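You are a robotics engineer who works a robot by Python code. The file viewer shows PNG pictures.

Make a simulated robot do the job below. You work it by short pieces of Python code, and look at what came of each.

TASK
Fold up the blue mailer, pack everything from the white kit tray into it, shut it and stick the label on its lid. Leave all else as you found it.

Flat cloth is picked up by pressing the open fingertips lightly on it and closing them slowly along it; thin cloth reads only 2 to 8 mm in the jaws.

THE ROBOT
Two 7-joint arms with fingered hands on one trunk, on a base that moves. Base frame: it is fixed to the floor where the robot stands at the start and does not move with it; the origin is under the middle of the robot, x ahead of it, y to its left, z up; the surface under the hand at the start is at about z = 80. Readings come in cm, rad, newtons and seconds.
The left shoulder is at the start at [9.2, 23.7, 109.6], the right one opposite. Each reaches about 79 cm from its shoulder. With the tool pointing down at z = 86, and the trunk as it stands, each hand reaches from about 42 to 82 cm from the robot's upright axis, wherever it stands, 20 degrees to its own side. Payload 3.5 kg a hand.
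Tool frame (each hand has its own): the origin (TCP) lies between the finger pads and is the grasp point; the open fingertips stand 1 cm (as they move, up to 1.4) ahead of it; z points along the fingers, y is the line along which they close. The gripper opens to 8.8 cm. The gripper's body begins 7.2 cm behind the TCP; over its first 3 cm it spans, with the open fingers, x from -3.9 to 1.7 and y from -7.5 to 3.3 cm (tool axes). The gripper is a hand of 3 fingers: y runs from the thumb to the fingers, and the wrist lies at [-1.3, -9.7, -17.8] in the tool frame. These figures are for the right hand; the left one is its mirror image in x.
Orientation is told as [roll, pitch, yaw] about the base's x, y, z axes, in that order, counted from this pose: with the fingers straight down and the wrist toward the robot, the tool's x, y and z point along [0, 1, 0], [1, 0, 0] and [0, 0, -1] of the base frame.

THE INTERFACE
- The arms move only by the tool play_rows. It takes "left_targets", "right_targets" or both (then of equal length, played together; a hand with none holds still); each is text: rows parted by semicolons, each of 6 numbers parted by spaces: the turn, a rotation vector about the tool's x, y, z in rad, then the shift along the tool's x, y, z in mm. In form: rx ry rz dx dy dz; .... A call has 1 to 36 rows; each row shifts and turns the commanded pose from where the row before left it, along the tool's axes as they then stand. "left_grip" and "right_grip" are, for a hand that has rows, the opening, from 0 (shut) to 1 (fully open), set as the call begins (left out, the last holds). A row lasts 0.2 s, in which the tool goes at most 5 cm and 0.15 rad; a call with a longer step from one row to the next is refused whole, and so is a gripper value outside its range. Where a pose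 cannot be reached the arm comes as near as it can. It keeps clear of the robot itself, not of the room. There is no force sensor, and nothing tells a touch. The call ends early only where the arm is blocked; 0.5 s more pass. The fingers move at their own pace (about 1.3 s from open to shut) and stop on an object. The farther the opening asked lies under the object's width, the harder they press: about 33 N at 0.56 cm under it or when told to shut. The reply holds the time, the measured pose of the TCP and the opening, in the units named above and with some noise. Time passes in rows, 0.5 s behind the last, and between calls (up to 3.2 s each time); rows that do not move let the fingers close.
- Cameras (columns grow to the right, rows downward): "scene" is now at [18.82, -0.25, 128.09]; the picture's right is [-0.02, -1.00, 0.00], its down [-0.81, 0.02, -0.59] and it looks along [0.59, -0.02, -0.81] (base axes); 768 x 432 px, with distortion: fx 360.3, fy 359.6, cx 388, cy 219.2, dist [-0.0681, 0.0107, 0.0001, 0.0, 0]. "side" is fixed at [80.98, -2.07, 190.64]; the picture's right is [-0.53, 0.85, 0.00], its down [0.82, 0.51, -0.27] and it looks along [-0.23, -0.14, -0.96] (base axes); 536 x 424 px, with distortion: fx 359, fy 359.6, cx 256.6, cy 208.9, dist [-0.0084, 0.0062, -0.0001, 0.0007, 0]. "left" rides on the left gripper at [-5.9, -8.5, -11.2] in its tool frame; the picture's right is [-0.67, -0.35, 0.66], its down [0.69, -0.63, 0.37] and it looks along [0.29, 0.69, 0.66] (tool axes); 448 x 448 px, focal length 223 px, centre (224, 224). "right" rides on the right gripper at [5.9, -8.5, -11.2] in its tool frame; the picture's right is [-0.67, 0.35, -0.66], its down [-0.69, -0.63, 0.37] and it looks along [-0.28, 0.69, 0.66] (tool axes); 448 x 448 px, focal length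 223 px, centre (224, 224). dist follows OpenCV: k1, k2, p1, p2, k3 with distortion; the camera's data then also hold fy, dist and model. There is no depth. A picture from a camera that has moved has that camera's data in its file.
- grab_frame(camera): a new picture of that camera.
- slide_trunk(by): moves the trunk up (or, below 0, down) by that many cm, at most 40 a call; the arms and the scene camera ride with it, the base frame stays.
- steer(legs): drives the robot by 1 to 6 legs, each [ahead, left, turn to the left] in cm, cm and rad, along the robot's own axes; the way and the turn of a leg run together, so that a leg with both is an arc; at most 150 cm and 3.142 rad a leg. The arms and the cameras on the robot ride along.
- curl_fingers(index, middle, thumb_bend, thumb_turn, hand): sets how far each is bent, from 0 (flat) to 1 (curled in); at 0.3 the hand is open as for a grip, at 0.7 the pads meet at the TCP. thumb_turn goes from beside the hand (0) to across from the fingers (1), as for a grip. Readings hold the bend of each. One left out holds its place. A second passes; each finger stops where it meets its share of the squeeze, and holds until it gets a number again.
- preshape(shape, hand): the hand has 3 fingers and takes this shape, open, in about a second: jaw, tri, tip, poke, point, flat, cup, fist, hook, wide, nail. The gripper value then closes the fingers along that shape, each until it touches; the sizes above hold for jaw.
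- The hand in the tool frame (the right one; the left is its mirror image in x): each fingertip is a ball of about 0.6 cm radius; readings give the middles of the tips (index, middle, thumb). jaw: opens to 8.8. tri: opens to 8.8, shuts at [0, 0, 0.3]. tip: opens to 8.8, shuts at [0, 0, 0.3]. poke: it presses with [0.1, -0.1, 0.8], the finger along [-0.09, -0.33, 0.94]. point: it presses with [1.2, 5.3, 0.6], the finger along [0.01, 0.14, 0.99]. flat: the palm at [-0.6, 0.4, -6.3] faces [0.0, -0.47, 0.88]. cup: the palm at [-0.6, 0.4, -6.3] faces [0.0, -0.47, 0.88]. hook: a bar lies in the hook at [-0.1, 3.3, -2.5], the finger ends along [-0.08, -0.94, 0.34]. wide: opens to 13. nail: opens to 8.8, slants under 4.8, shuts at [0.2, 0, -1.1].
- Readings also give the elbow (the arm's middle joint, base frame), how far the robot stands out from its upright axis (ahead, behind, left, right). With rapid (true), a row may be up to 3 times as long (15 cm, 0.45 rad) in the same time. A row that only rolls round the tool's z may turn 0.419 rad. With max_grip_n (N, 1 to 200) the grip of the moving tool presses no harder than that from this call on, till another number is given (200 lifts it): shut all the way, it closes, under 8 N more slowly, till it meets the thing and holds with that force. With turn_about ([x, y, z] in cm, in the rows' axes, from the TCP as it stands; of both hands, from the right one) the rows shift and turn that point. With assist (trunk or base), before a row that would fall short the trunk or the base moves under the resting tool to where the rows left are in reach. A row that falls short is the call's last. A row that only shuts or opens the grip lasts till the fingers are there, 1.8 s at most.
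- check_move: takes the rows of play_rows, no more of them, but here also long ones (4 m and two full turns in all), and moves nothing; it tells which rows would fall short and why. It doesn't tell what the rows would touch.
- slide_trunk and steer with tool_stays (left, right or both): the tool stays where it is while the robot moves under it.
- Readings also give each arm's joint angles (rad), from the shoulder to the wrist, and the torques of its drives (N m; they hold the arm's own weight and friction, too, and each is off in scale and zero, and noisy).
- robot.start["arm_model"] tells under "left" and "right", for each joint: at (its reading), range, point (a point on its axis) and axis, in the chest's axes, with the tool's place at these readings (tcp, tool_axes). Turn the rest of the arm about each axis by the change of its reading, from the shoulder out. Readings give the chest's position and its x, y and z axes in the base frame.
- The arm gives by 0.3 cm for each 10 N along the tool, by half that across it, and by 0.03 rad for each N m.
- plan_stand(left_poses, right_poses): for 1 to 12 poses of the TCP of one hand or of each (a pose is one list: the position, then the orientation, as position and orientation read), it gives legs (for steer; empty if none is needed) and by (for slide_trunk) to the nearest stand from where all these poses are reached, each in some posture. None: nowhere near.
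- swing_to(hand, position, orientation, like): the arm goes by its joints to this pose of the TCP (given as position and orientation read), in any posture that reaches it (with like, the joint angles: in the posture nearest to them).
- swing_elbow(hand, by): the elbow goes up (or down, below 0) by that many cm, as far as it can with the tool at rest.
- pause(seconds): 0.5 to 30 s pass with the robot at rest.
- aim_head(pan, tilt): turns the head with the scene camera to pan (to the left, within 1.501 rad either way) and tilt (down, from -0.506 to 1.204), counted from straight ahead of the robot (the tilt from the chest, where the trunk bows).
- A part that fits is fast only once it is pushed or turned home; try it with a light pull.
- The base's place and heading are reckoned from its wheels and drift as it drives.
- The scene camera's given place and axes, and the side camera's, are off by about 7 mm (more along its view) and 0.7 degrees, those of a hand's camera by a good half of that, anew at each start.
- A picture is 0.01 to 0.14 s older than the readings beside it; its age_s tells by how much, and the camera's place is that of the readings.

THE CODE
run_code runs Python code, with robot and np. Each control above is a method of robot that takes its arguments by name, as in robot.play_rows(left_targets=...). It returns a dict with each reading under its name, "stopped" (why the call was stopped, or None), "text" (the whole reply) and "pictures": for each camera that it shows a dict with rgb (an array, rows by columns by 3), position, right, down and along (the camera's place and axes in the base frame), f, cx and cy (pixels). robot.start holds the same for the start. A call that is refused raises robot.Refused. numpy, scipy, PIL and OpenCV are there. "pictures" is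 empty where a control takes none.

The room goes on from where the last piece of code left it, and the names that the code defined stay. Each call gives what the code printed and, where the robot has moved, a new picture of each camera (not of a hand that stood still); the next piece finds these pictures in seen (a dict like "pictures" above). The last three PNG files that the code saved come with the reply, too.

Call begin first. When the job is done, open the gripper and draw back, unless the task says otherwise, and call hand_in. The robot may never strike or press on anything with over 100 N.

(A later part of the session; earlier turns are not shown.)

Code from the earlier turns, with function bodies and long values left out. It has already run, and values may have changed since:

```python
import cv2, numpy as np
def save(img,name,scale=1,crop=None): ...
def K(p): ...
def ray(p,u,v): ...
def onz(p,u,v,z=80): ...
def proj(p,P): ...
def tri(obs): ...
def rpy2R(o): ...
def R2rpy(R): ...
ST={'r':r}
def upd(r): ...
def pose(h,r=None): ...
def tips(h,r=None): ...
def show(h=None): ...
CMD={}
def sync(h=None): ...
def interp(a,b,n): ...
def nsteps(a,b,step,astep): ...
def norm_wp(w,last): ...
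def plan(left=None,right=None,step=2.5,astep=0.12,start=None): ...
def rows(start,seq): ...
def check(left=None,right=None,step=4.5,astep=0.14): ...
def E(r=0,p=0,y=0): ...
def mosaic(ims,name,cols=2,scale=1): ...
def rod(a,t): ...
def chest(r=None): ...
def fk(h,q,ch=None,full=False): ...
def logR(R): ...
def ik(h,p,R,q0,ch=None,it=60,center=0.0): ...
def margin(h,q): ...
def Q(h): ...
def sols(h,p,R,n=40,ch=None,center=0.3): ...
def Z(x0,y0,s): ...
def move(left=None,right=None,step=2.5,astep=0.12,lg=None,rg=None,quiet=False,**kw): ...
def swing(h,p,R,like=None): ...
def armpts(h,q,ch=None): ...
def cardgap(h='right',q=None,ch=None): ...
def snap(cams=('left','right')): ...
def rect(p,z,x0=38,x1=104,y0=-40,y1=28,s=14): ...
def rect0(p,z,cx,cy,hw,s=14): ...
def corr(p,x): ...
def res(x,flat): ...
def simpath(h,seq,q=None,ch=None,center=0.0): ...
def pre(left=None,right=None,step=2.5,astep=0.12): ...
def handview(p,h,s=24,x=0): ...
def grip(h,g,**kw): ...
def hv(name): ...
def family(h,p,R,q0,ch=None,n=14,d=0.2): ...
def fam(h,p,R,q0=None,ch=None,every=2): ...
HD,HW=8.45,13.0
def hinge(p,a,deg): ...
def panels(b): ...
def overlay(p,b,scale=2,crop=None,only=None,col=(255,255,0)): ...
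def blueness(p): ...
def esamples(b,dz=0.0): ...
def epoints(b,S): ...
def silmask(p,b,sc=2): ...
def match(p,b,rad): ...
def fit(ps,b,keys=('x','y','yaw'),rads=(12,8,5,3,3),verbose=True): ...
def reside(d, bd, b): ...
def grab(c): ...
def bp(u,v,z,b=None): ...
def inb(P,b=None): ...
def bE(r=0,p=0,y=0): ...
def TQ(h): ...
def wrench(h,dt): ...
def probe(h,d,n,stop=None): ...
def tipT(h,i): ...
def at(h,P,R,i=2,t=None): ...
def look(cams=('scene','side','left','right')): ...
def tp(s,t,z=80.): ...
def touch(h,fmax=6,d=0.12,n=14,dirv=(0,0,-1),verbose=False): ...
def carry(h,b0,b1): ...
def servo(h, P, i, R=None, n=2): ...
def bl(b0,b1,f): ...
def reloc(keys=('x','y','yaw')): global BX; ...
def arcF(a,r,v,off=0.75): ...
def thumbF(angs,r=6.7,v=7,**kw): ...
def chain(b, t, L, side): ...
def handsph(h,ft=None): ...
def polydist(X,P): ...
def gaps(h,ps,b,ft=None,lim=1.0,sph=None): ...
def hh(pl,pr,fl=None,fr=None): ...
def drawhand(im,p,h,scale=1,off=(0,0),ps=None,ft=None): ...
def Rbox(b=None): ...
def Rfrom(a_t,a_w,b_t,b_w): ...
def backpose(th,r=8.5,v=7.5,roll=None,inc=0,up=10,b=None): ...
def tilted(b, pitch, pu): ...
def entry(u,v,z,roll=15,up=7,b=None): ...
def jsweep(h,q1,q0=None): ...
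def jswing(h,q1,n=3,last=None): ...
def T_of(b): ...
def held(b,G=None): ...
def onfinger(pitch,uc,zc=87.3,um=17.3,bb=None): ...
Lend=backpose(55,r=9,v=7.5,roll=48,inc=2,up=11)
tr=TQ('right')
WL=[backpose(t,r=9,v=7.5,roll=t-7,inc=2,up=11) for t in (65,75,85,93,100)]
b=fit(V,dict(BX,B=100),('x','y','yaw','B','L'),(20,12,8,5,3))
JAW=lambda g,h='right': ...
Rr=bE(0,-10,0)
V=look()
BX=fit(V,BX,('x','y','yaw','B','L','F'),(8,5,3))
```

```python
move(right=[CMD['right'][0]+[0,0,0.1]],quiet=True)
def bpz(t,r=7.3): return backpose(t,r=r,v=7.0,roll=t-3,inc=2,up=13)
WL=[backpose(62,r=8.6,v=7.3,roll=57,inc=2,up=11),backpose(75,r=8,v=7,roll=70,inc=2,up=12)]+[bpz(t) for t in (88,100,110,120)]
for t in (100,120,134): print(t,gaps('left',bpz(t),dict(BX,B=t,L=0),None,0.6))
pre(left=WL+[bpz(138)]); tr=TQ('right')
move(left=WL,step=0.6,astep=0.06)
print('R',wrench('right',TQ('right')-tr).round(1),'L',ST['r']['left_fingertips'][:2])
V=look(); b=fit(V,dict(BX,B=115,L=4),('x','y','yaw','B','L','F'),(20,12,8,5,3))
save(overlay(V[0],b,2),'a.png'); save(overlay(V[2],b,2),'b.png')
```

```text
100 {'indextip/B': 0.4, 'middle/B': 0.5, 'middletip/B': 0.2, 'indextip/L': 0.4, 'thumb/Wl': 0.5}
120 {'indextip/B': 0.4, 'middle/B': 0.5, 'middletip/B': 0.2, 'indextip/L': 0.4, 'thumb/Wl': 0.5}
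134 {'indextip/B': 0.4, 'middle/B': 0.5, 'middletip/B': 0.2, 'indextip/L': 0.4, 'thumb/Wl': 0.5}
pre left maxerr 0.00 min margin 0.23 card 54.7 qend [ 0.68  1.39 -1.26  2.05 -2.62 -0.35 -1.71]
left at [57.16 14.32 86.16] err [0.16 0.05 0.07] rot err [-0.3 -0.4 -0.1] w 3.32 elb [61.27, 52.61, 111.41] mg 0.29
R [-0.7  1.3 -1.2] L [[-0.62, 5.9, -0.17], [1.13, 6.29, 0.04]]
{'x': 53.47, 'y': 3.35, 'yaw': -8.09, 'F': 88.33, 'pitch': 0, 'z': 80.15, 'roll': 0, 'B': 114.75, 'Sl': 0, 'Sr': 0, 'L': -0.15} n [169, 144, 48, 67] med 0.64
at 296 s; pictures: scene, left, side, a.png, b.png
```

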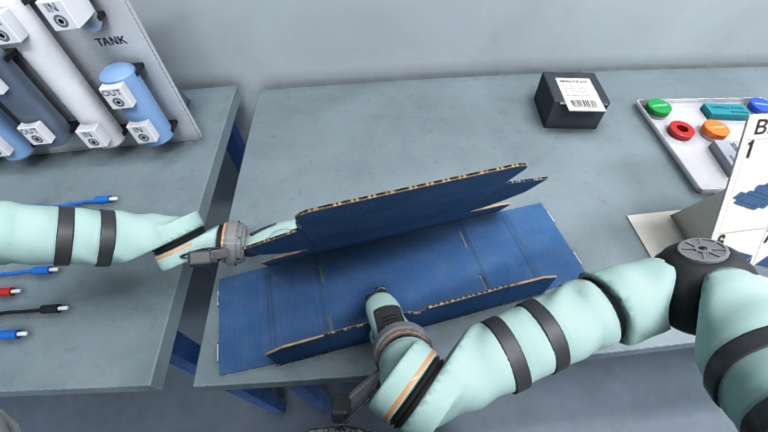

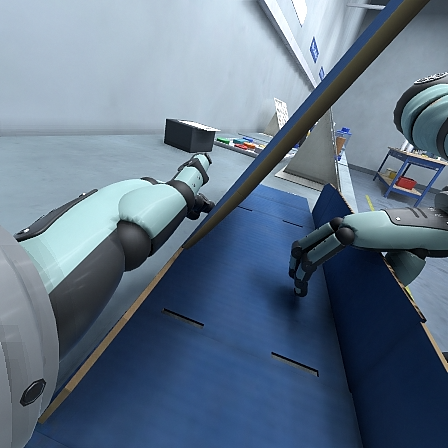

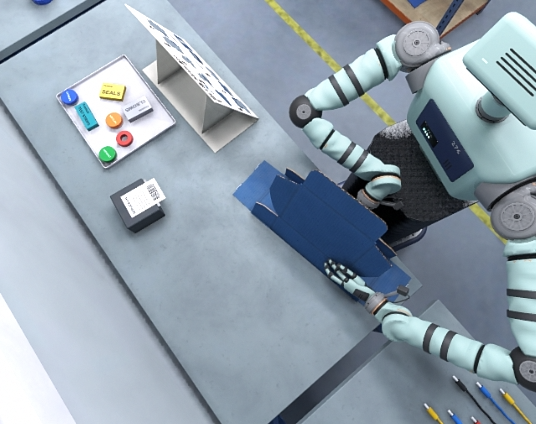

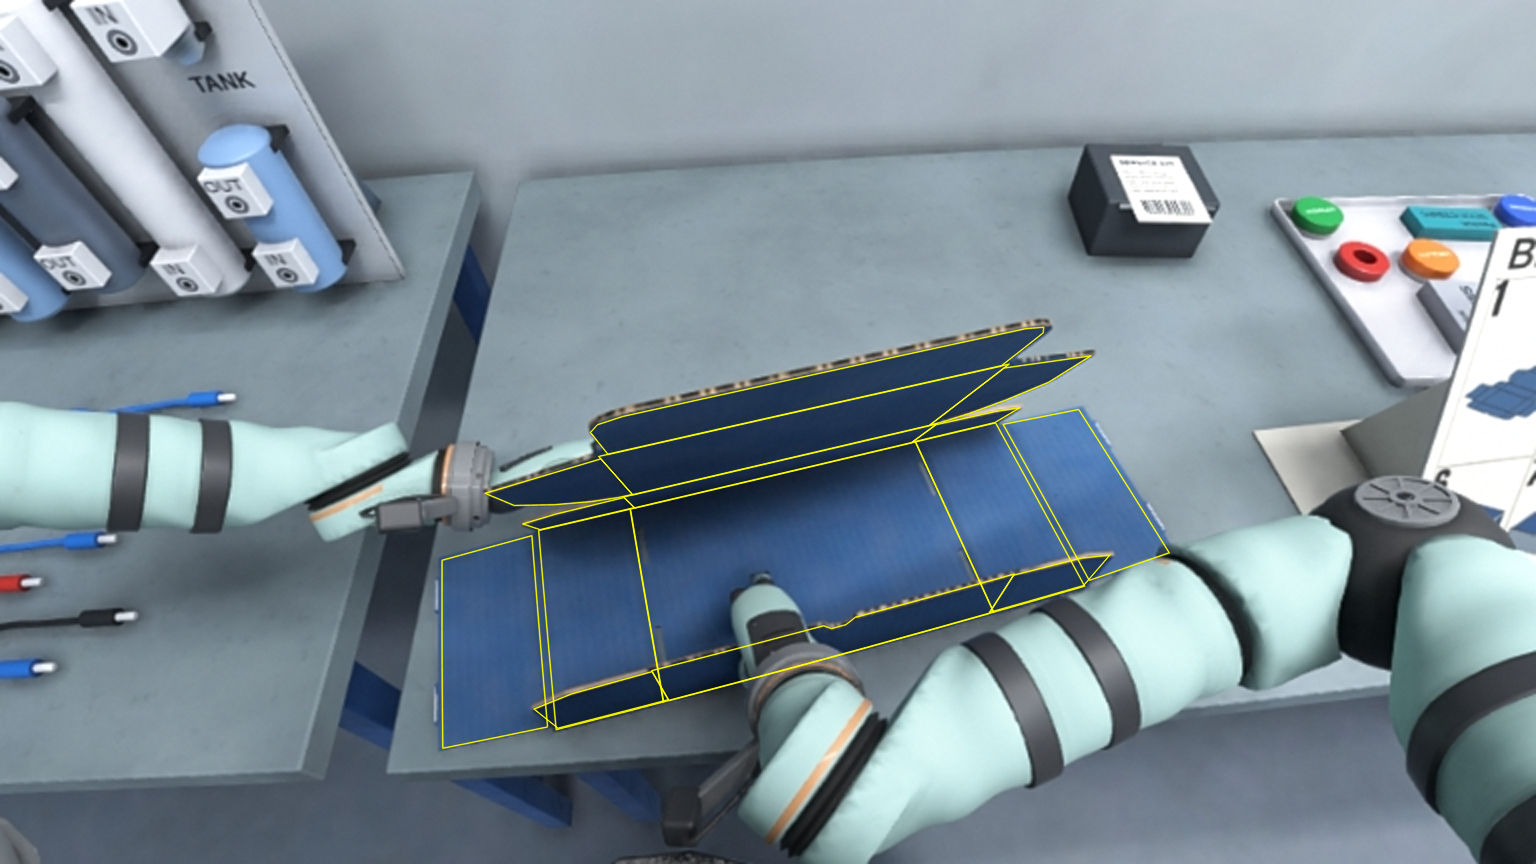

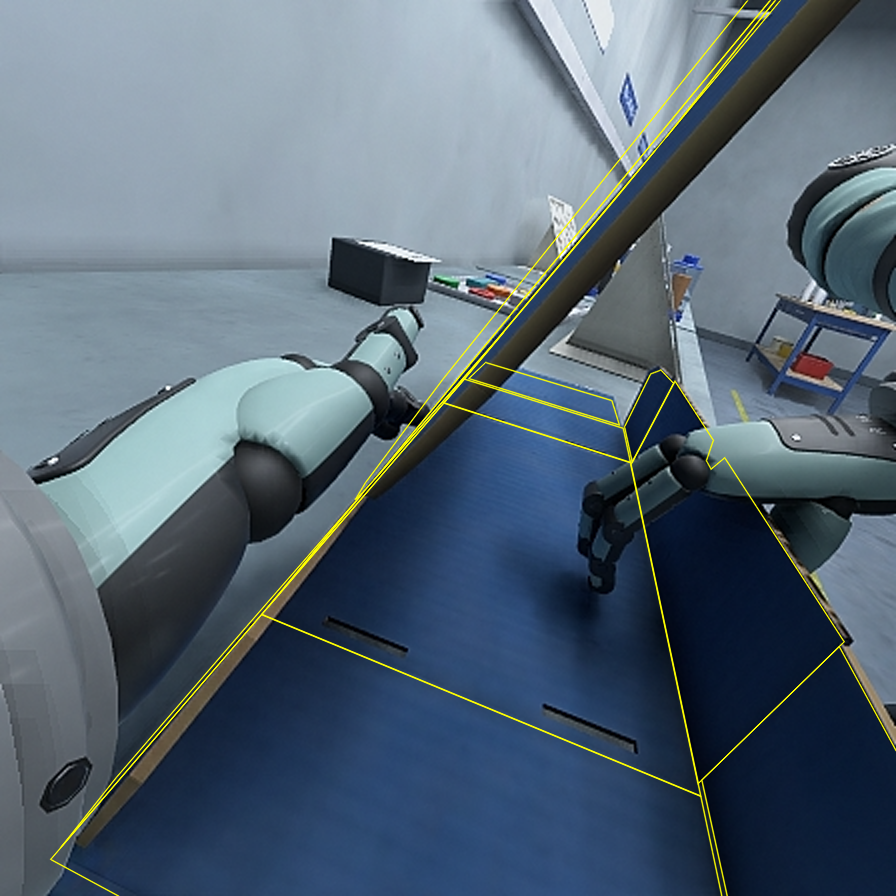

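```python
BX=b
move(left=[bpz(t) for t in (124,130,135)],step=0.5,astep=0.05)
V=look(); b=fit(V,dict(BX,B=131,L=1),('x','y','yaw','B','L'),(12,8,5,3)); im=overlay(V[2],b,2)
BX=b
move(left=[bpz(t) for t in (120,105,90,80,70)],step=0.8,astep=0.07)
V=look(); b=fit(V,dict(BX,B=85,L=0),('x','y','yaw','B','L'),(20,12,8,5,3))
mosaic([im,overlay(V[2],b,2)],'a.png')
```

```text
left at [55.35 14.83 84.22] err [0.19 0.03 0.17] rot err [-0.3 -0.2  0.2] w 3.37 elb [58.61, 55.62, 109.35] mg 0.36
{'x': 53.69, 'y': 3.45, 'yaw': -6.27, 'F': 88.33, 'pitch': 0, 'z': 80.15, 'roll': 0, 'B': 130.34, 'Sl': 0, 'Sr': 0, 'L': 2.25} n [166, 156, 233, 68] med 0.6
left at [63.45 14.1  89.35] err [ 0.1   0.06 -0.05] rot err [-0.  -0.2 -0.2] w 3.26 elb [62.68, 48.41, 110.31] mg 0.48
{'x': 54.08, 'y': 3.9, 'yaw': -4.37, 'F': 88.33, 'pitch': 0, 'z': 80.15, 'roll': 0, 'B': 89.94, 'Sl': 0, 'Sr': 0, 'L': -2.08} n [193, 160, 113, 64] med 0.47
at 303 s; pictures: scene, left, side, a.png
```

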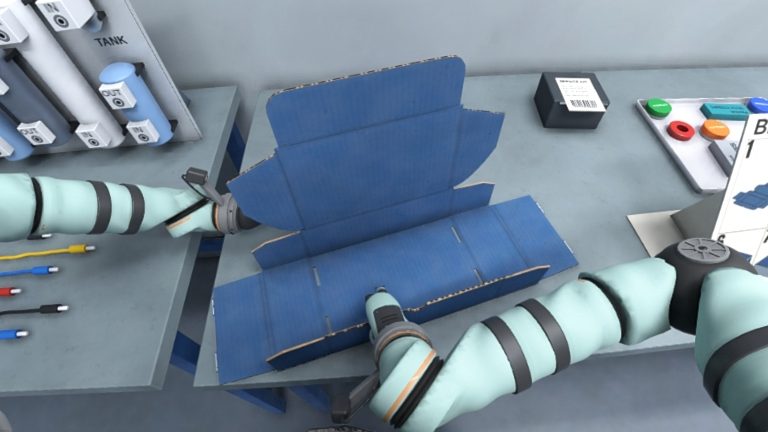

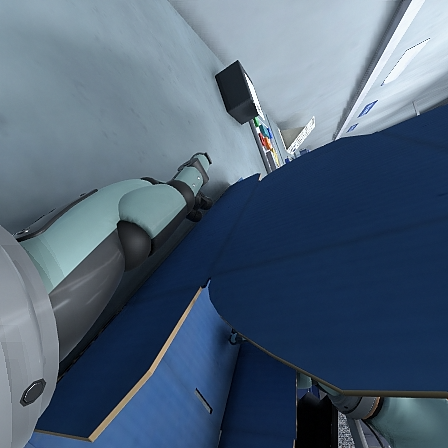

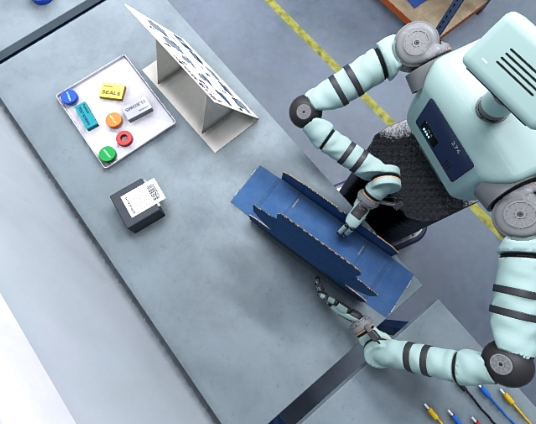

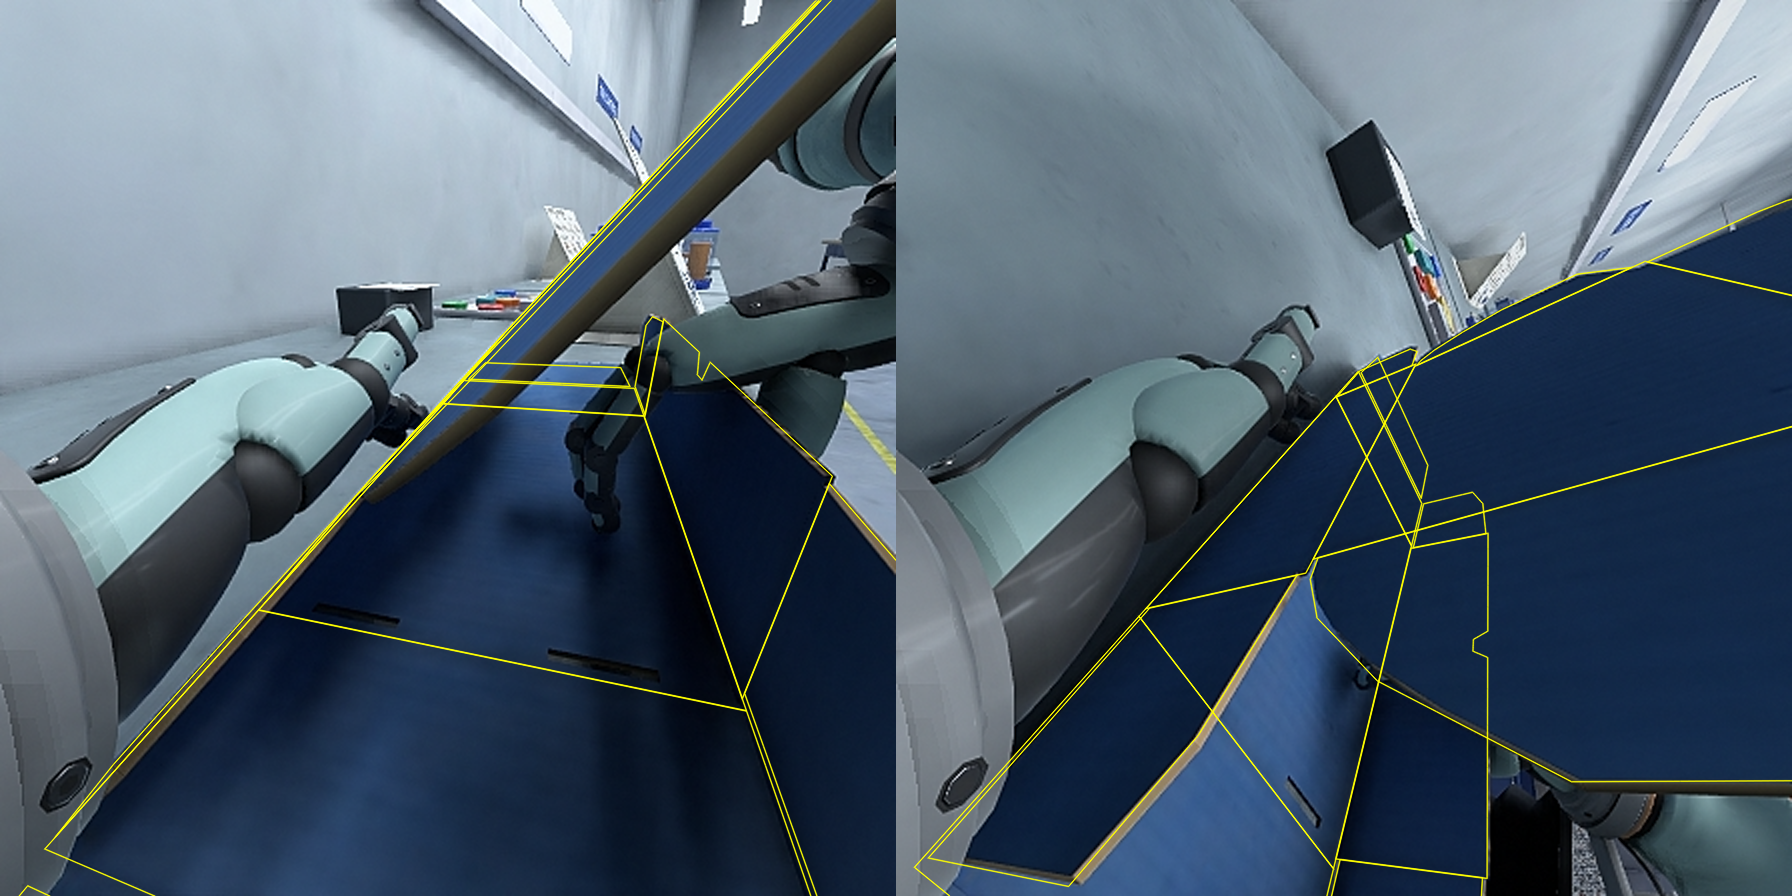

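```python
BX=b
p0,R_=CMD['left']
move(left=[p0+Rbox()@[2,5,1],p0+Rbox()@[2,16,6],p0+Rbox()@[0,20,20]],right=[CMD['right'][0]+[0,0,2.5]],step=2.5)
upd(robot.preshape(shape='jaw',hand='left'))
pl=(np.array([62,26,104.]),E(0,0,-70))
S_=sols('left',*pl,40)
for q in S_[:6]: print(q,round(margin('left',q),2),fk('left',q,None,True)[2][3])
print(Q('left'),CMD['left'][0])
```

```text
left at [ 64.92  34.05 109.25] err [ 0.04  0.07 -0.15] rot err [-0.  -0.3 -0.1] w 3.24 elb [51.69, 60.86, 123.9] mg 0.53
right at [47.32  9.4  83.6 ] err [ 0.13 -0.11  0.01] rot err [0.2 0.  0.2] w 3.03 elb [31.11, -18.04, 102.27] mg 0.33
[ 0.07  1.51  0.45  2.37  2.08 -1.47  0.63] 0.15 [ 53.18  61.99 112.8 ]
[ 0.3   1.23  0.39  2.38 -2.19  1.89  2.76] 0.13 [ 55.22  58.38 105.  ]
[ 1.05  2.13 -0.85  2.42  2.15 -0.78  0.24] 0.09 [ 48.41  61.16 127.89]
[ 2.4  -0.08  2.14  2.43  0.98  2.1   0.04] 0.08 [ 45.32  12.32 130.45]
[ 2.37 -0.1   2.11  2.43 -0.69 -2.16 -1.63] 0.08 [ 45.5   11.88 129.47]
[ 0.38  2.49 -0.4   2.39 -0.57  0.39  2.46] 0.08 [ 44.78  54.67 137.01]
[ 1.15  2.   -1.57  1.73 -2.33 -1.74  0.42] [ 64.88  33.98 109.4 ]
at 307 s; pictures: scene, right, left, side
```

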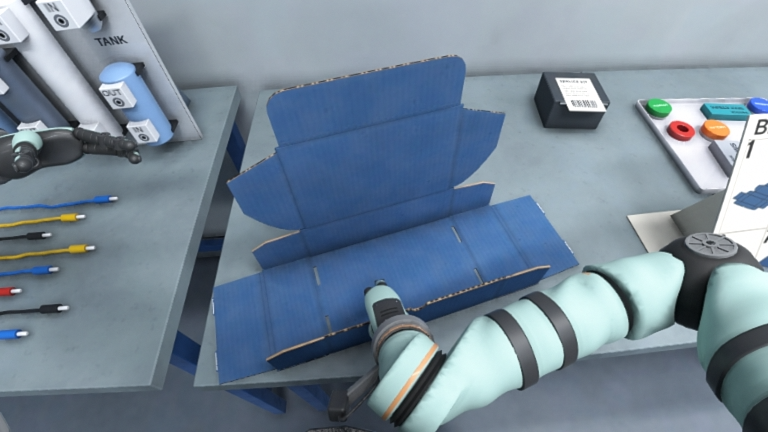

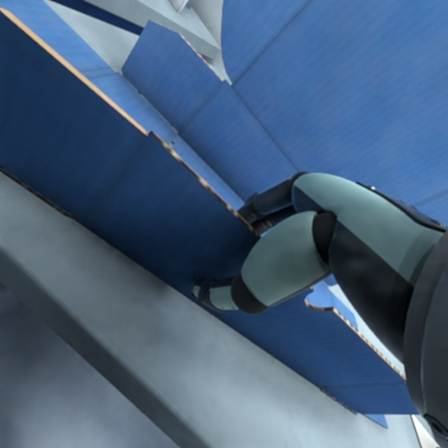

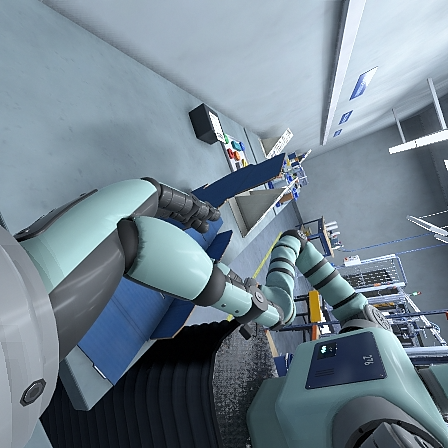

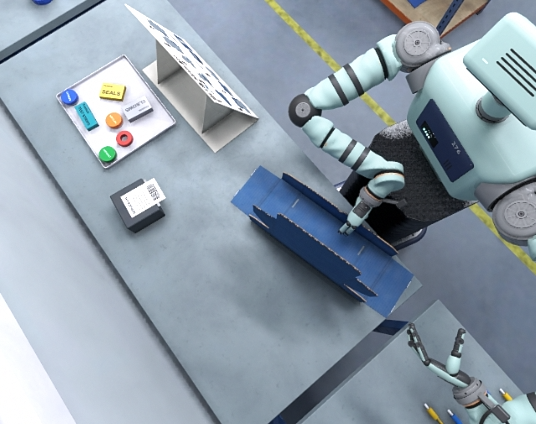

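```python
V=look(); BX=fit(V,BX,('x','y','yaw','B','L','F'),(8,5,3))
move(right=[(bp(-8.45,0,83.3),bE(0,-2,0))],step=1.5)
grip('right',0.0,max_grip_n=25)
g=tp(30,18.5); GOAL=dict(BX,x=g[0],y=g[1],yaw=-19.3)
m1=dict(BX,yaw=-19.3,y=BX['y']-0.3)
move(right=[carry('right',BX,bl(BX,m1,f)) for f in (.5,1)],step=0.5,astep=0.03)
V=look(); BX=fit(V,m1,('x','y','yaw','B','L','F'),(25,15,8,5,3))
```

```text
{'x': 54.02, 'y': 3.89, 'yaw': -4.59, 'F': 89.85, 'pitch': 0, 'z': 80.15, 'roll': 0, 'B': 88.53, 'Sl': 0, 'Sr': 0, 'L': 1.32} n [171, 166, 152, 109] med 0.41
right at [45.62  4.6  83.27] err [ 0.02  0.03 -0.03] rot err [ 0.1 -0.   0.3] w 3.21 elb [28.41, -23.09, 106.06] mg 0.26
right at [46.15  6.32 83.38] err [ 0.1  -0.06  0.08] rot err [-0.1 -0.   0.3] w 0.0 elb [30.88, -19.61, 104.7] mg 0.32
{'x': 54.43, 'y': 4.47, 'yaw': -12.39, 'F': 86.46, 'pitch': 0, 'z': 80.15, 'roll': 0, 'B': 89.0, 'Sl': 0, 'Sr': 0, 'L': -1.81} n [135, 158, 150, 77] med 0.45
at 313 s; pictures: scene, right, side
```

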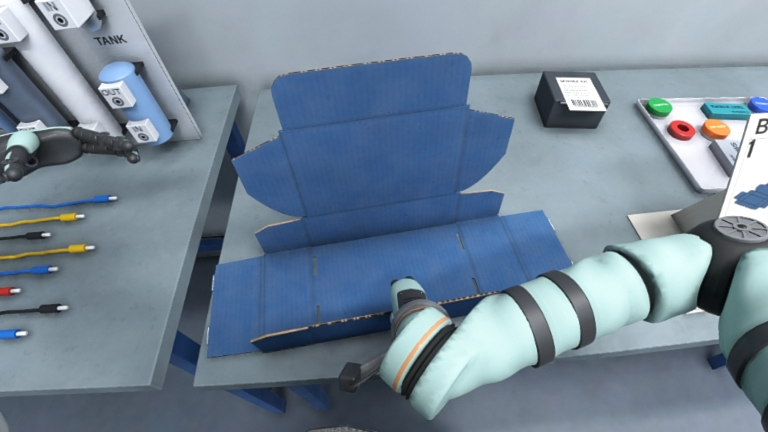

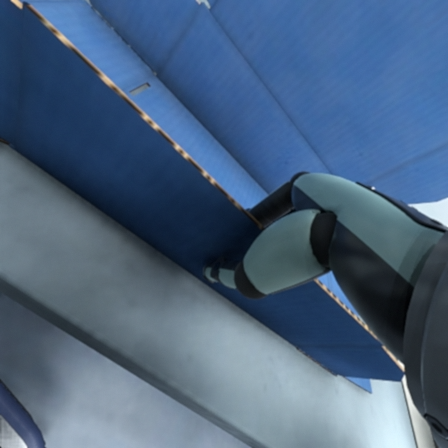

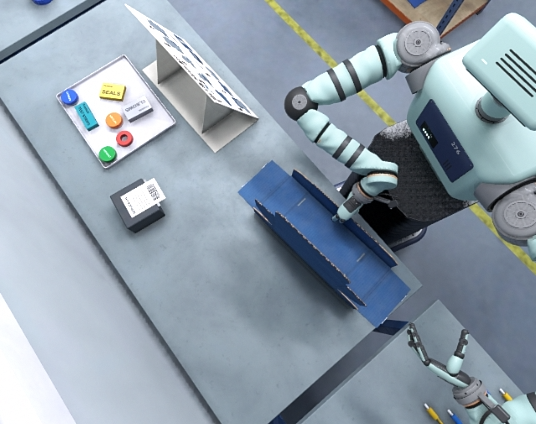

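```python
pg=bp(-8.45,0,83.3,GOAL)
move(right=[(pg+[0,0.8,0],E(0,-2,-26))],step=0.5,astep=0.02)
V=look(); BX=fit(V,GOAL,('x','y','yaw','B','L','F'),(25,15,8,5,3))
move(right=[(CMD['right'][0],bE(0,-2,0))],quiet=True)
grip('right',0.5,max_grip_n=200)
move(right=[CMD['right'][0]+[0,0,8],(bp(-6,-10,98),bE(0,0,30))])
V=look(); BX=fit(V,BX,('x','y','yaw','B','L','F'),(8,5,3))
```

```text
right at [49.92  6.06 83.25] err [ 0.09  0.12 -0.05] rot err [-0.1  0.   0.1] w 0.0 elb [31.93, -17.99, 104.65] mg 0.47
{'x': 58.0, 'y': 2.86, 'yaw': -20.17, 'F': 86.43, 'pitch': 0, 'z': 80.15, 'roll': 0, 'B': 88.06, 'Sl': 0, 'Sr': 0, 'L': -1.72} n [121, 160, 107, 81] med 0.64
right at [48.95 -4.38 97.94] err [ 0.03  0.08 -0.06] rot err [ 0.   0.1 -0. ] w 4.22 elb [21.06, -29.32, 112.29] mg 0.29
{'x': 57.74, 'y': 3.06, 'yaw': -20.0, 'F': 89.27, 'pitch': 0, 'z': 80.15, 'roll': 0, 'B': 84.72, 'Sl': 0, 'Sr': 0, 'L': 2.45} n [158, 244, 112, 137] med 0.52
at 319 s; pictures: scene, right, side
```

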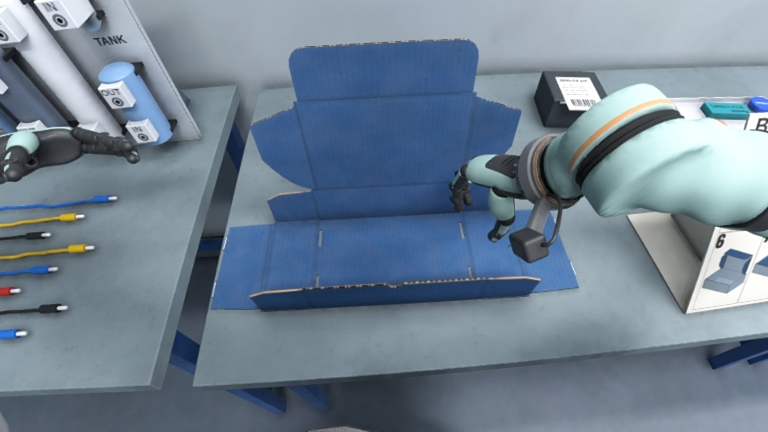

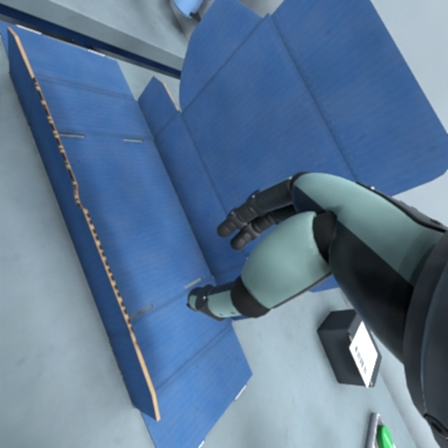

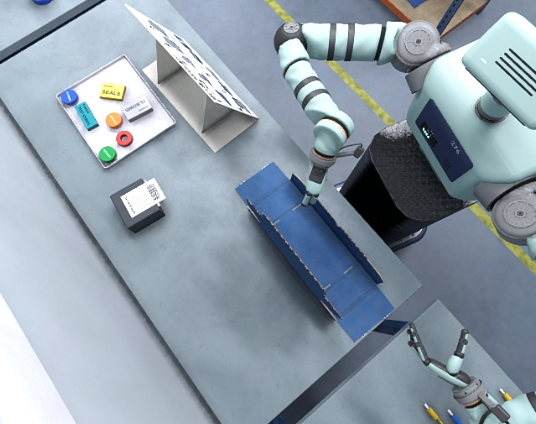

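```python
upd(robot.slide_trunk(by=6))
upd(robot.steer(legs=[[0,0,0.245]])); sync()
upd(robot.aim_head(pan=-0.08,tilt=0.92))
V=reloc(('x','y','yaw','B','L','F')); show()
pl=(bp(-6,27,104),bE(0,0,-45))
q1,e=ik('left',*pl,[1.0,1.3,-0.8,2.1,1.6,-1.2,0.6],None,100,0.1); print(q1,e,margin('left',q1),fk('left',q1,None,True)[2][3]); jsweep('left',q1)
def jgap(h,q1,b):
    q0=Q(h); sp=handsph(h); o={}
    for t in np.linspace(0,1,15):
        for k,v in gaps(h,fk(h,q0+(q1-q0)*t),b,lim=5,sph=sp).items(): o[k]=min(o.get(k,9),v)
    print(o)
jgap('left',q1,BX)
```

```text
{'x': 57.86, 'y': 2.91, 'yaw': -20.14, 'F': 90.69, 'pitch': 0, 'z': 80.15, 'roll': 0, 'B': 86.59, 'Sl': 0, 'Sr': 0, 'L': -1.28} n [178, 131, 137] med 0.36
{'x': 57.8, 'y': 3.12, 'yaw': -19.96, 'F': 90.69, 'pitch': 0, 'z': 80.15, 'roll': 0, 'B': 86.59, 'Sl': 0, 'Sr': 0, 'L': -1.28} n [240] med 0.79
left pos [ 60.69  45.46 115.45] rpy [-100.6   24.   -47.9] w 8.19 jaw [0.31, 0.3, 0.35, 0.97] 
   q [0.681, 1.918, -1.119, 1.658, -2.327, -1.733, 0.463] elb [40.92, 68.64, 128.65] 
   tips [[63.72, 41.85, 113.93], [63.15, 42.04, 112.56], [57.53, 48.88, 117.59]]
right pos [ 54.32   4.2  103.99] rpy [ 0.   0.2 23.6] w 4.22 jaw [0.5, 0.51, 0.51, 1.0] 
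   q [1.442, 0.934, -1.183, 2.155, 1.489, -1.328, 1.229] elb [31.77, -25.93, 121.41] 
   tips [[56.63, 5.82, 103.64], [57.22, 4.41, 103.72], [51.77, 2.96, 103.64]]
t 323.3 base [15.92, 21.96, -0.36] chest [15.53, 22.09, 120.1]
[ 0.82  1.57 -0.68  2.26  1.81 -1.06  0.46] 8.077886912533732e-08 0.2488219694966145 [ 47.58  66.18 122.37]
sweep [ 50.03  25.11 102.26] [ 87.83  70.36 134.03] card 68.1
{}
at 323 s; pictures: scene, right, left, side
```

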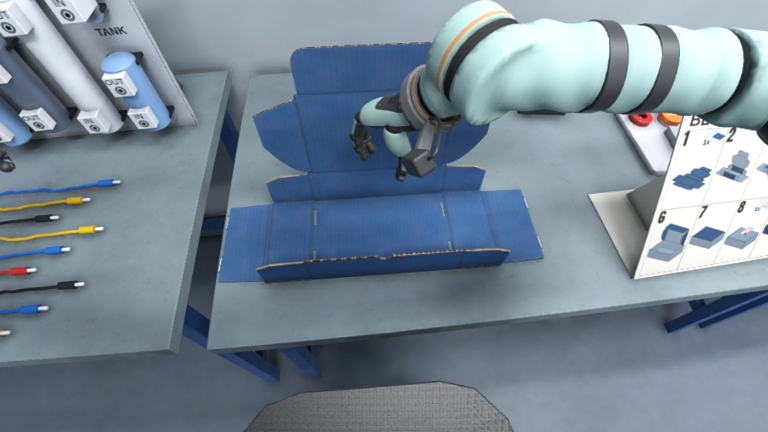

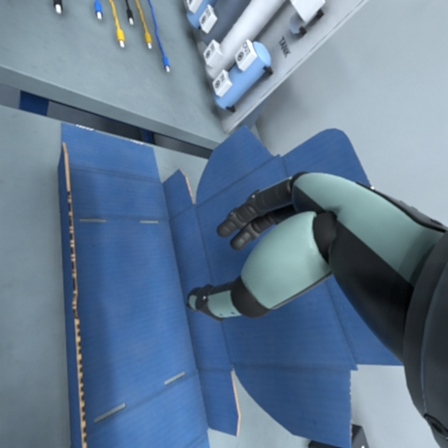

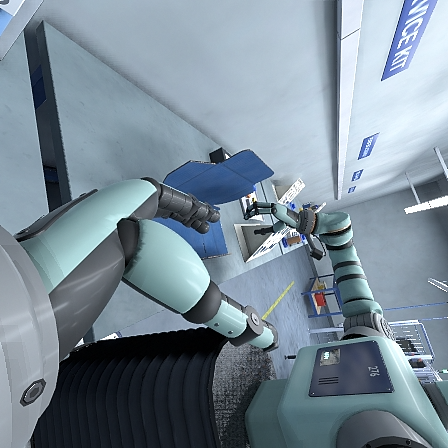

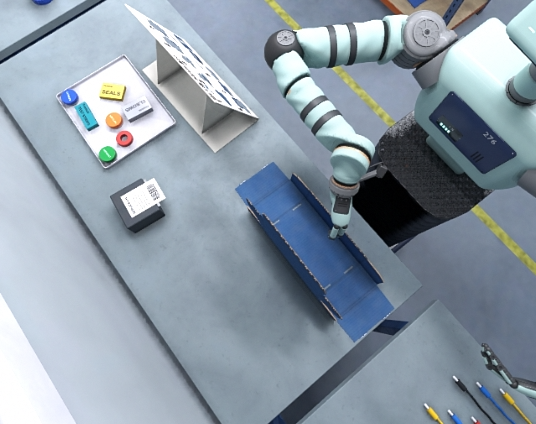

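```python
jswing('left',q1,3,pl)
grip('left',1.0); print(ST['r']['left_fingertips'])
EARH={'EFl':(-1,1),'EFr':(-1,-1),'EBl':(1,1),'EBr':(1,-1)}
def push_on(h,k,b,mat,R,sph=None,extra=0.0,use=('index','middle')):
    # put the fingertips on the outer face of panel k at material point mat
    Ps,Ts=panels(b); T=Ts[k]; n=T[:3,2]; P=T[:3,:3]@np.array([*mat,0])+T[:3,3]
    N,C,r=sph or handsph(h); m=np.array([any(x.startswith(u) for u in use) for x in N]); tp_=C[[i for i,x in enumerate(N) if x.endswith('tip') and m[i]]].mean(0)
    lo,hi=0.3,4.0
    for it in range(12):
        o=(lo+hi)/2; p=P-n*o-R@tp_; X=p+C[m]@R.T; d=polydist(X,Ps[k])-r[m]-0.15
        inside=(polydist(X-np.outer((X-P)@n,n),Ps[k])<1e-3)&(((X-P)@n)>0)
        if d.min()<0 or inside.any(): lo=o
        else: hi=o
    return (P-n*(hi-extra)-R@tp_,R)
def earpose(h,k,a,R,r=6.3,hgt=5.3,extra=0.0,b=None):
    su,sv=EARH[k]; return push_on(h,k,dict(b or BX,**{k:a}),(su*(HD+hgt),sv*(12.6+r)),R,extra=extra)
def others(g,k): return {a:v for a,v in g.items() if not (a.endswith('/'+k) and a.startswith(('index','middle')))}
HOLD=(bp(-1,-5,81.1),bE(0,0,70))
for a in (0,30,60,90,115,138):
    ps=earpose('left','EFl',a,bE(0,22,-50)); print(a,others(gaps('left',ps,dict(BX,EFl=a),lim=1.5),'EFl'),hh(ps,HOLD))
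for a,y,p in ((0,-95,5),(20,-95,5),(45,-90,10),(70,-80,15),(90,-70,18),(115,-60,20),(138,-55,20)):
    ps=earpose('left','EBl',a,bE(0,p,y)); print(a,others(gaps('left',ps,dict(BX,EBl=a),lim=1.5),'EBl'),hh(ps,HOLD))
```

```text
left swung to [ 75.8   50.2  133.23] [176.8   2.7 -37.2] q [0.707, 1.824, -0.955, 1.876, -0.932, -1.518, 0.473] elb [42.67, 68.29, 126.85]
left swung to [ 82.68  51.54 115.05] [ 87.4   7.3 -46. ] q [0.733, 1.7, -0.78, 2.077, 0.433, -1.281, 0.469] elb [44.73, 67.31, 124.68]
left swung to [ 61.5   30.35 104.04] [ -0.1   0.4 -65.1] q [0.812, 1.581, -0.677, 2.278, 1.806, -1.045, 0.466] elb [47.11, 66.23, 123.08]
[[-0.49, 4.92, 0.27], [1.01, 5.0, 0.29], [-0.05, -5.12, 0.06]]
0 {} (20.2, 'middle', 'index')
30 {} (19.3, 'middle', 'index')
60 {} (16.8, 'middle', 'middle')
90 {} (13.5, 'middle', 'middle')
115 {} (11.1, 'middle', 'middle')
138 {} (8.8, 'middle', 'index')
0 {} (20.3, 'middle', 'middle')
20 {} (19.5, 'middle', 'middle')
45 {} (17.7, 'middle', 'middle')
70 {} (15.5, 'middle', 'middle')
90 {} (13.7, 'middle', 'middle')
115 {} (11.2, 'indextip', 'middle')
138 {} (8.8, 'indextip', 'middle')
at 330 s; pictures: scene, left, side
```

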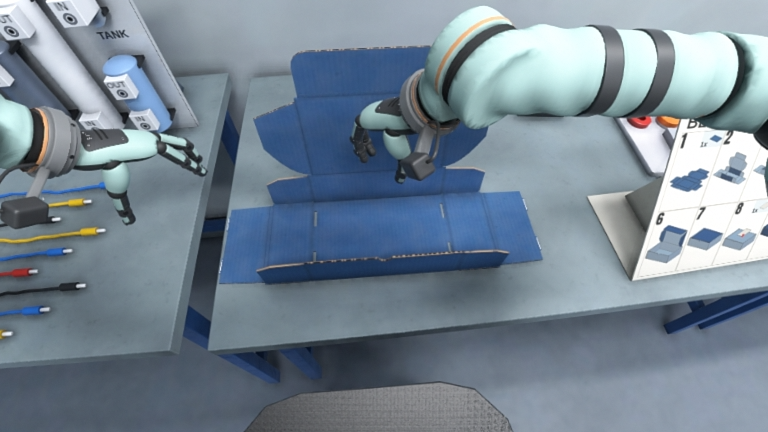

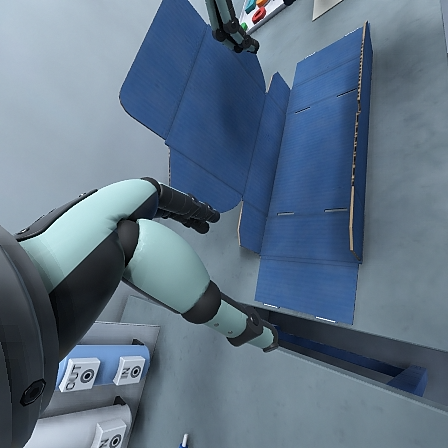

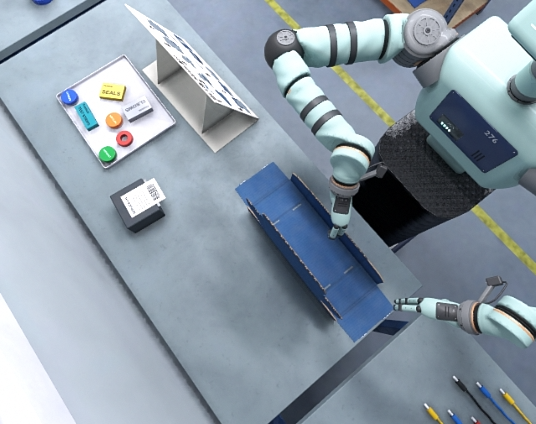

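```python
def hold(h,u,v,yaw,g=0.75,f=10,via=95,pitch=0):
    R=bE(0,pitch,yaw); kw={'lg' if h=='left' else 'rg':g}
    W=[(bp(u,v,via),R),(bp(u,v,81.6),R)]; print('hold gaps',{k:x for k,x in gaps(h,W[1],BX,JAW(g,h),1.0).items() if not k.endswith(('floor','table'))})
    move(**{h:W},**kw,quiet=True); touch(h,f,d=0.18)
hold('right',-1,-3,70)
Re=bE(0,22,-50)
st=earpose('left','EFl',0,Re,extra=1.5)
WL=[(st[0]+[0,0,6],Re),st]+[earpose('left','EFl',a,Re) for a in (0,15,30,45,60,75,90,105,120,135)]
pre(left=WL)
move(left=WL[:2]); move(left=WL[2:],step=0.9)
V=look(); b=fit(V,dict(BX,EFl=130),('x','y','yaw','F','EFl'),(8,5,3))
im=overlay(V[0],b,4,(200,150,450,330))
move(left=[earpose('left','EFl',a,Re) for a in (120,105,90,75)]+[earpose('left','EFl',75,Re)[0]+[0,0,6]],step=1.2)
V=look(); BX=fit(V,dict(b,EFl=90),('x','y','yaw','F','EFl'),(8,5,3))
mosaic([im,overlay(V[0],BX,4,(200,150,450,330))],'a.png'); save(overlay(V[2],BX,2),'b.png')
```

```text
hold gaps {}
right touch: cmd [55.88  0.44 80.7 ] tipz [80.91 80.86 80.81] F [-1.   0.5 13.5] steps 5
pre left maxerr 0.00 min margin 0.20 card 52.0 qend [ 1.03  0.77 -1.15  1.9   1.52 -1.56  0.89]
left at [54.27 27.94 87.65] err [0.11 0.05 0.08] rot err [-0.6 -0.3 -0.2] w 7.99 elb [52.59, 59.1, 112.07] mg 0.28
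left at [56.93 16.93 87.72] err [0.31 0.22 0.22] rot err [-0.2 -0.7  0. ] w 8.05 elb [56.41, 48.24, 110.04] mg 0.58
{'x': 60.87, 'y': 2.91, 'yaw': -24.8, 'F': 108.03, 'pitch': 0, 'z': 80.15, 'roll': 0, 'B': 86.59, 'Sl': 0, 'Sr': 0, 'L': -1.28, 'EFl': 506.51} n [10, 214, 13, 6] med 0.86
left at [59.17 22.8  93.42] err [ 0.15  0.12 -0.08] rot err [-0.6 -0.2 -0.1] w 8.12 elb [56.09, 53.68, 114.46] mg 0.45
{'x': 62.64, 'y': 3.78, 'yaw': -31.11, 'F': 89.68, 'pitch': 0, 'z': 80.15, 'roll': 0, 'B': 86.59, 'Sl': 0, 'Sr': 0, 'L': -1.28, 'EFl': 100.97} n [72, 326, 56, 65] med 0.71
at 348 s; pictures: scene, right, left, side, a.png, b.png
```

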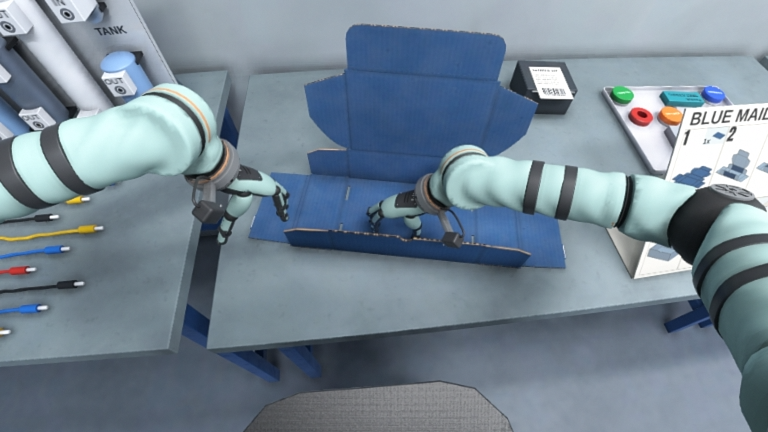

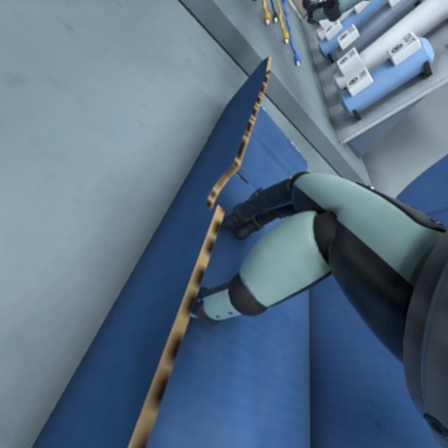

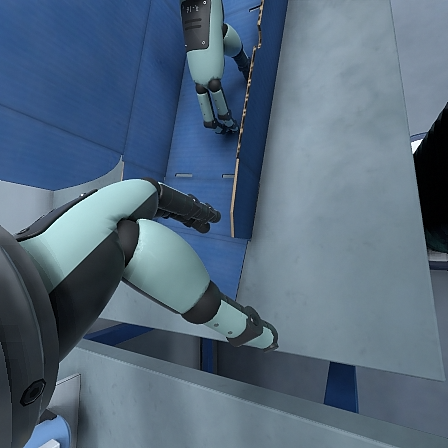

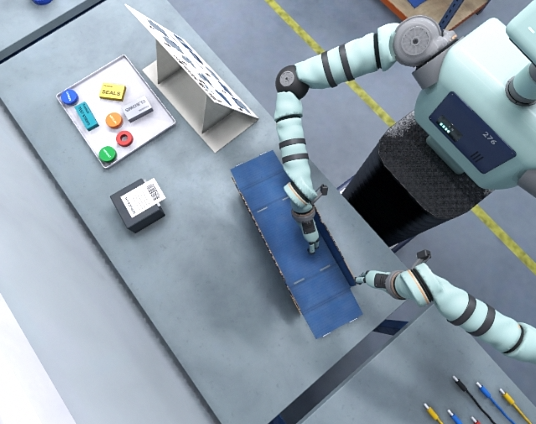

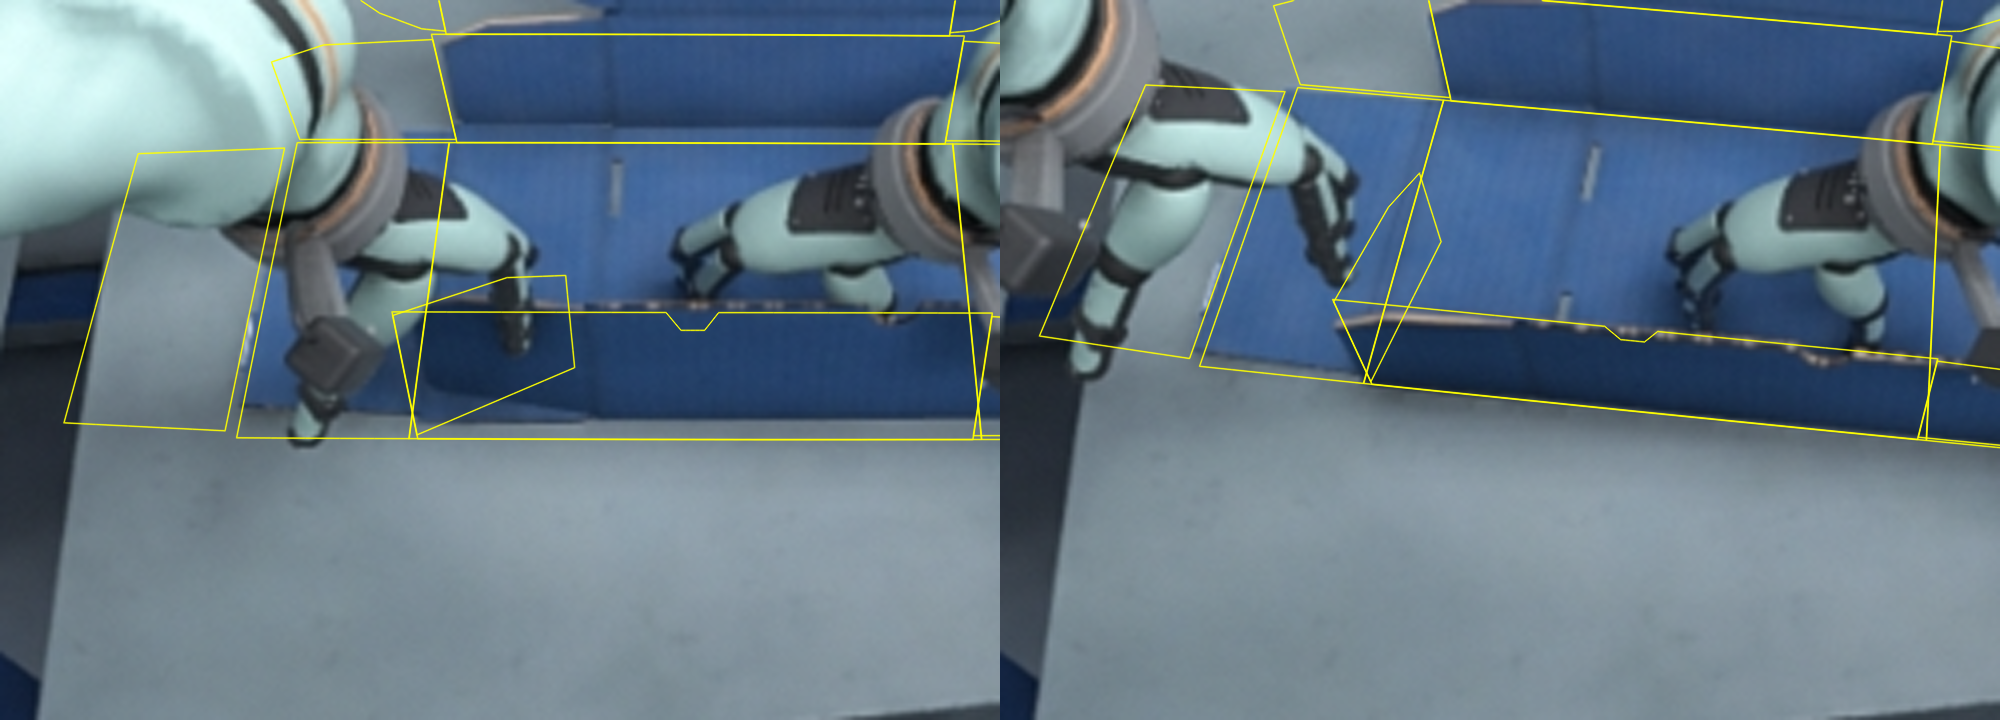

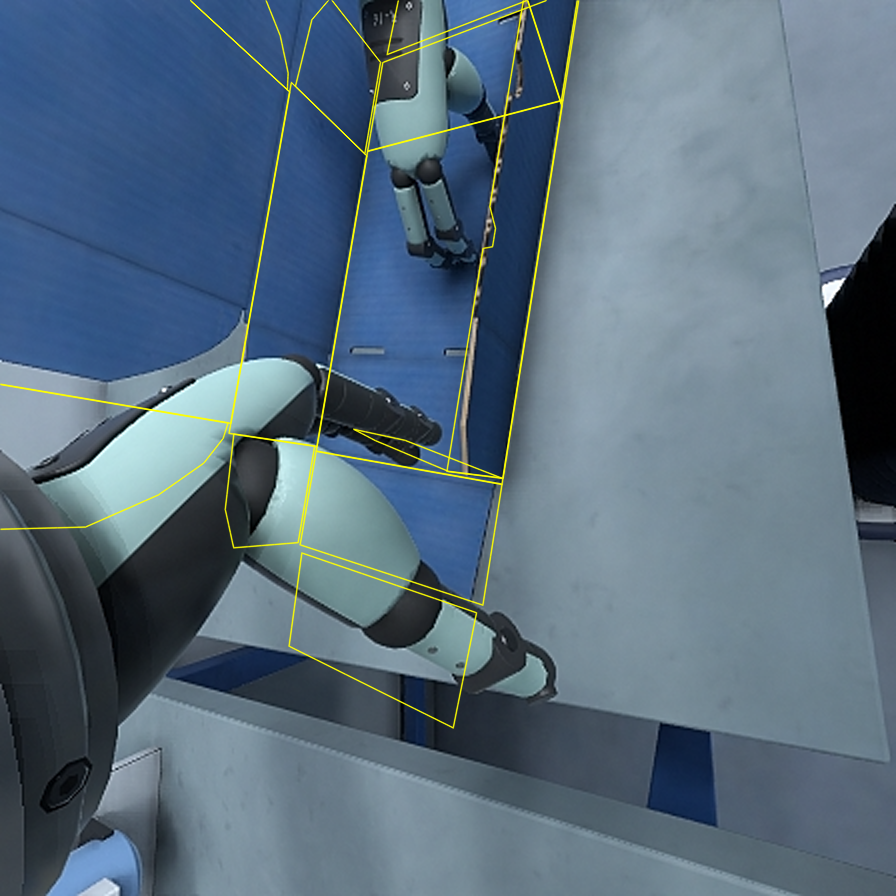

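```python
def refit(V,b,keys=('x','y','yaw'),span=(6,10,20),n=(5,7,5)):
    # coarse search of the pose on the blue silhouette, then the edge fit
    ms=[(cv2.resize((blueness(p)>0.13).astype(np.uint8),None,fx=2,fy=2,interpolation=0),p) for p in V]; best=None
    for du in np.linspace(-span[0],span[0],n[0]):
        for dv in np.linspace(-span[1],span[1],n[1]):
            for dy in np.linspace(-span[2],span[2],n[2]):
                c=bp(du,dv,0,b); bb=dict(b,x=c[0],y=c[1],yaw=b['yaw']+dy); sc_=0
                for m,p in ms:
                    s_=silmask(p,bb); sc_+=(s_&m).sum()/max(1,s_.sum())
                if best is None or sc_>best[0]: best=(sc_,bb)
    return fit(V,fit(V,best[1],rads=(16,10,6),verbose=False),keys,(6,4,3))
V=look(); c=bp(0,-7,0,BX); BX=refit(V,dict(BX,x=c[0],y=c[1],EFl=0),('x','y','yaw','F','B','L','EFl'),(1,3,3),(3,5,3))
t1=TQ('right'); print(inb(tips('right')),pose('right')[0]-CMD['right'][0])
move(right=[CMD['right'][0]+[0,0,1.2]],quiet=True); print('force was',wrench('right',t1-TQ('right')))
save(overlay(V[0],BX,3,(220,10,620,300)),'a.png')
```

```text
{'x': 58.44, 'y': -3.17, 'yaw': -31.03, 'F': 86.9, 'pitch': 0, 'z': 80.15, 'roll': 0, 'B': 87.87, 'Sl': 0, 'Sr': 0, 'L': -3.5, 'EFl': -1.68} n [156, 334, 80, 76] med 0.42
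[[-4.07  5.75 80.84]
 [-2.62  5.6  80.86]
 [-5.08 -1.42 81.02]] [-0.14  0.24  0.56]
force was [ 2.75  4.1  12.23]
at 354 s; pictures: scene, right, side, a.png
```

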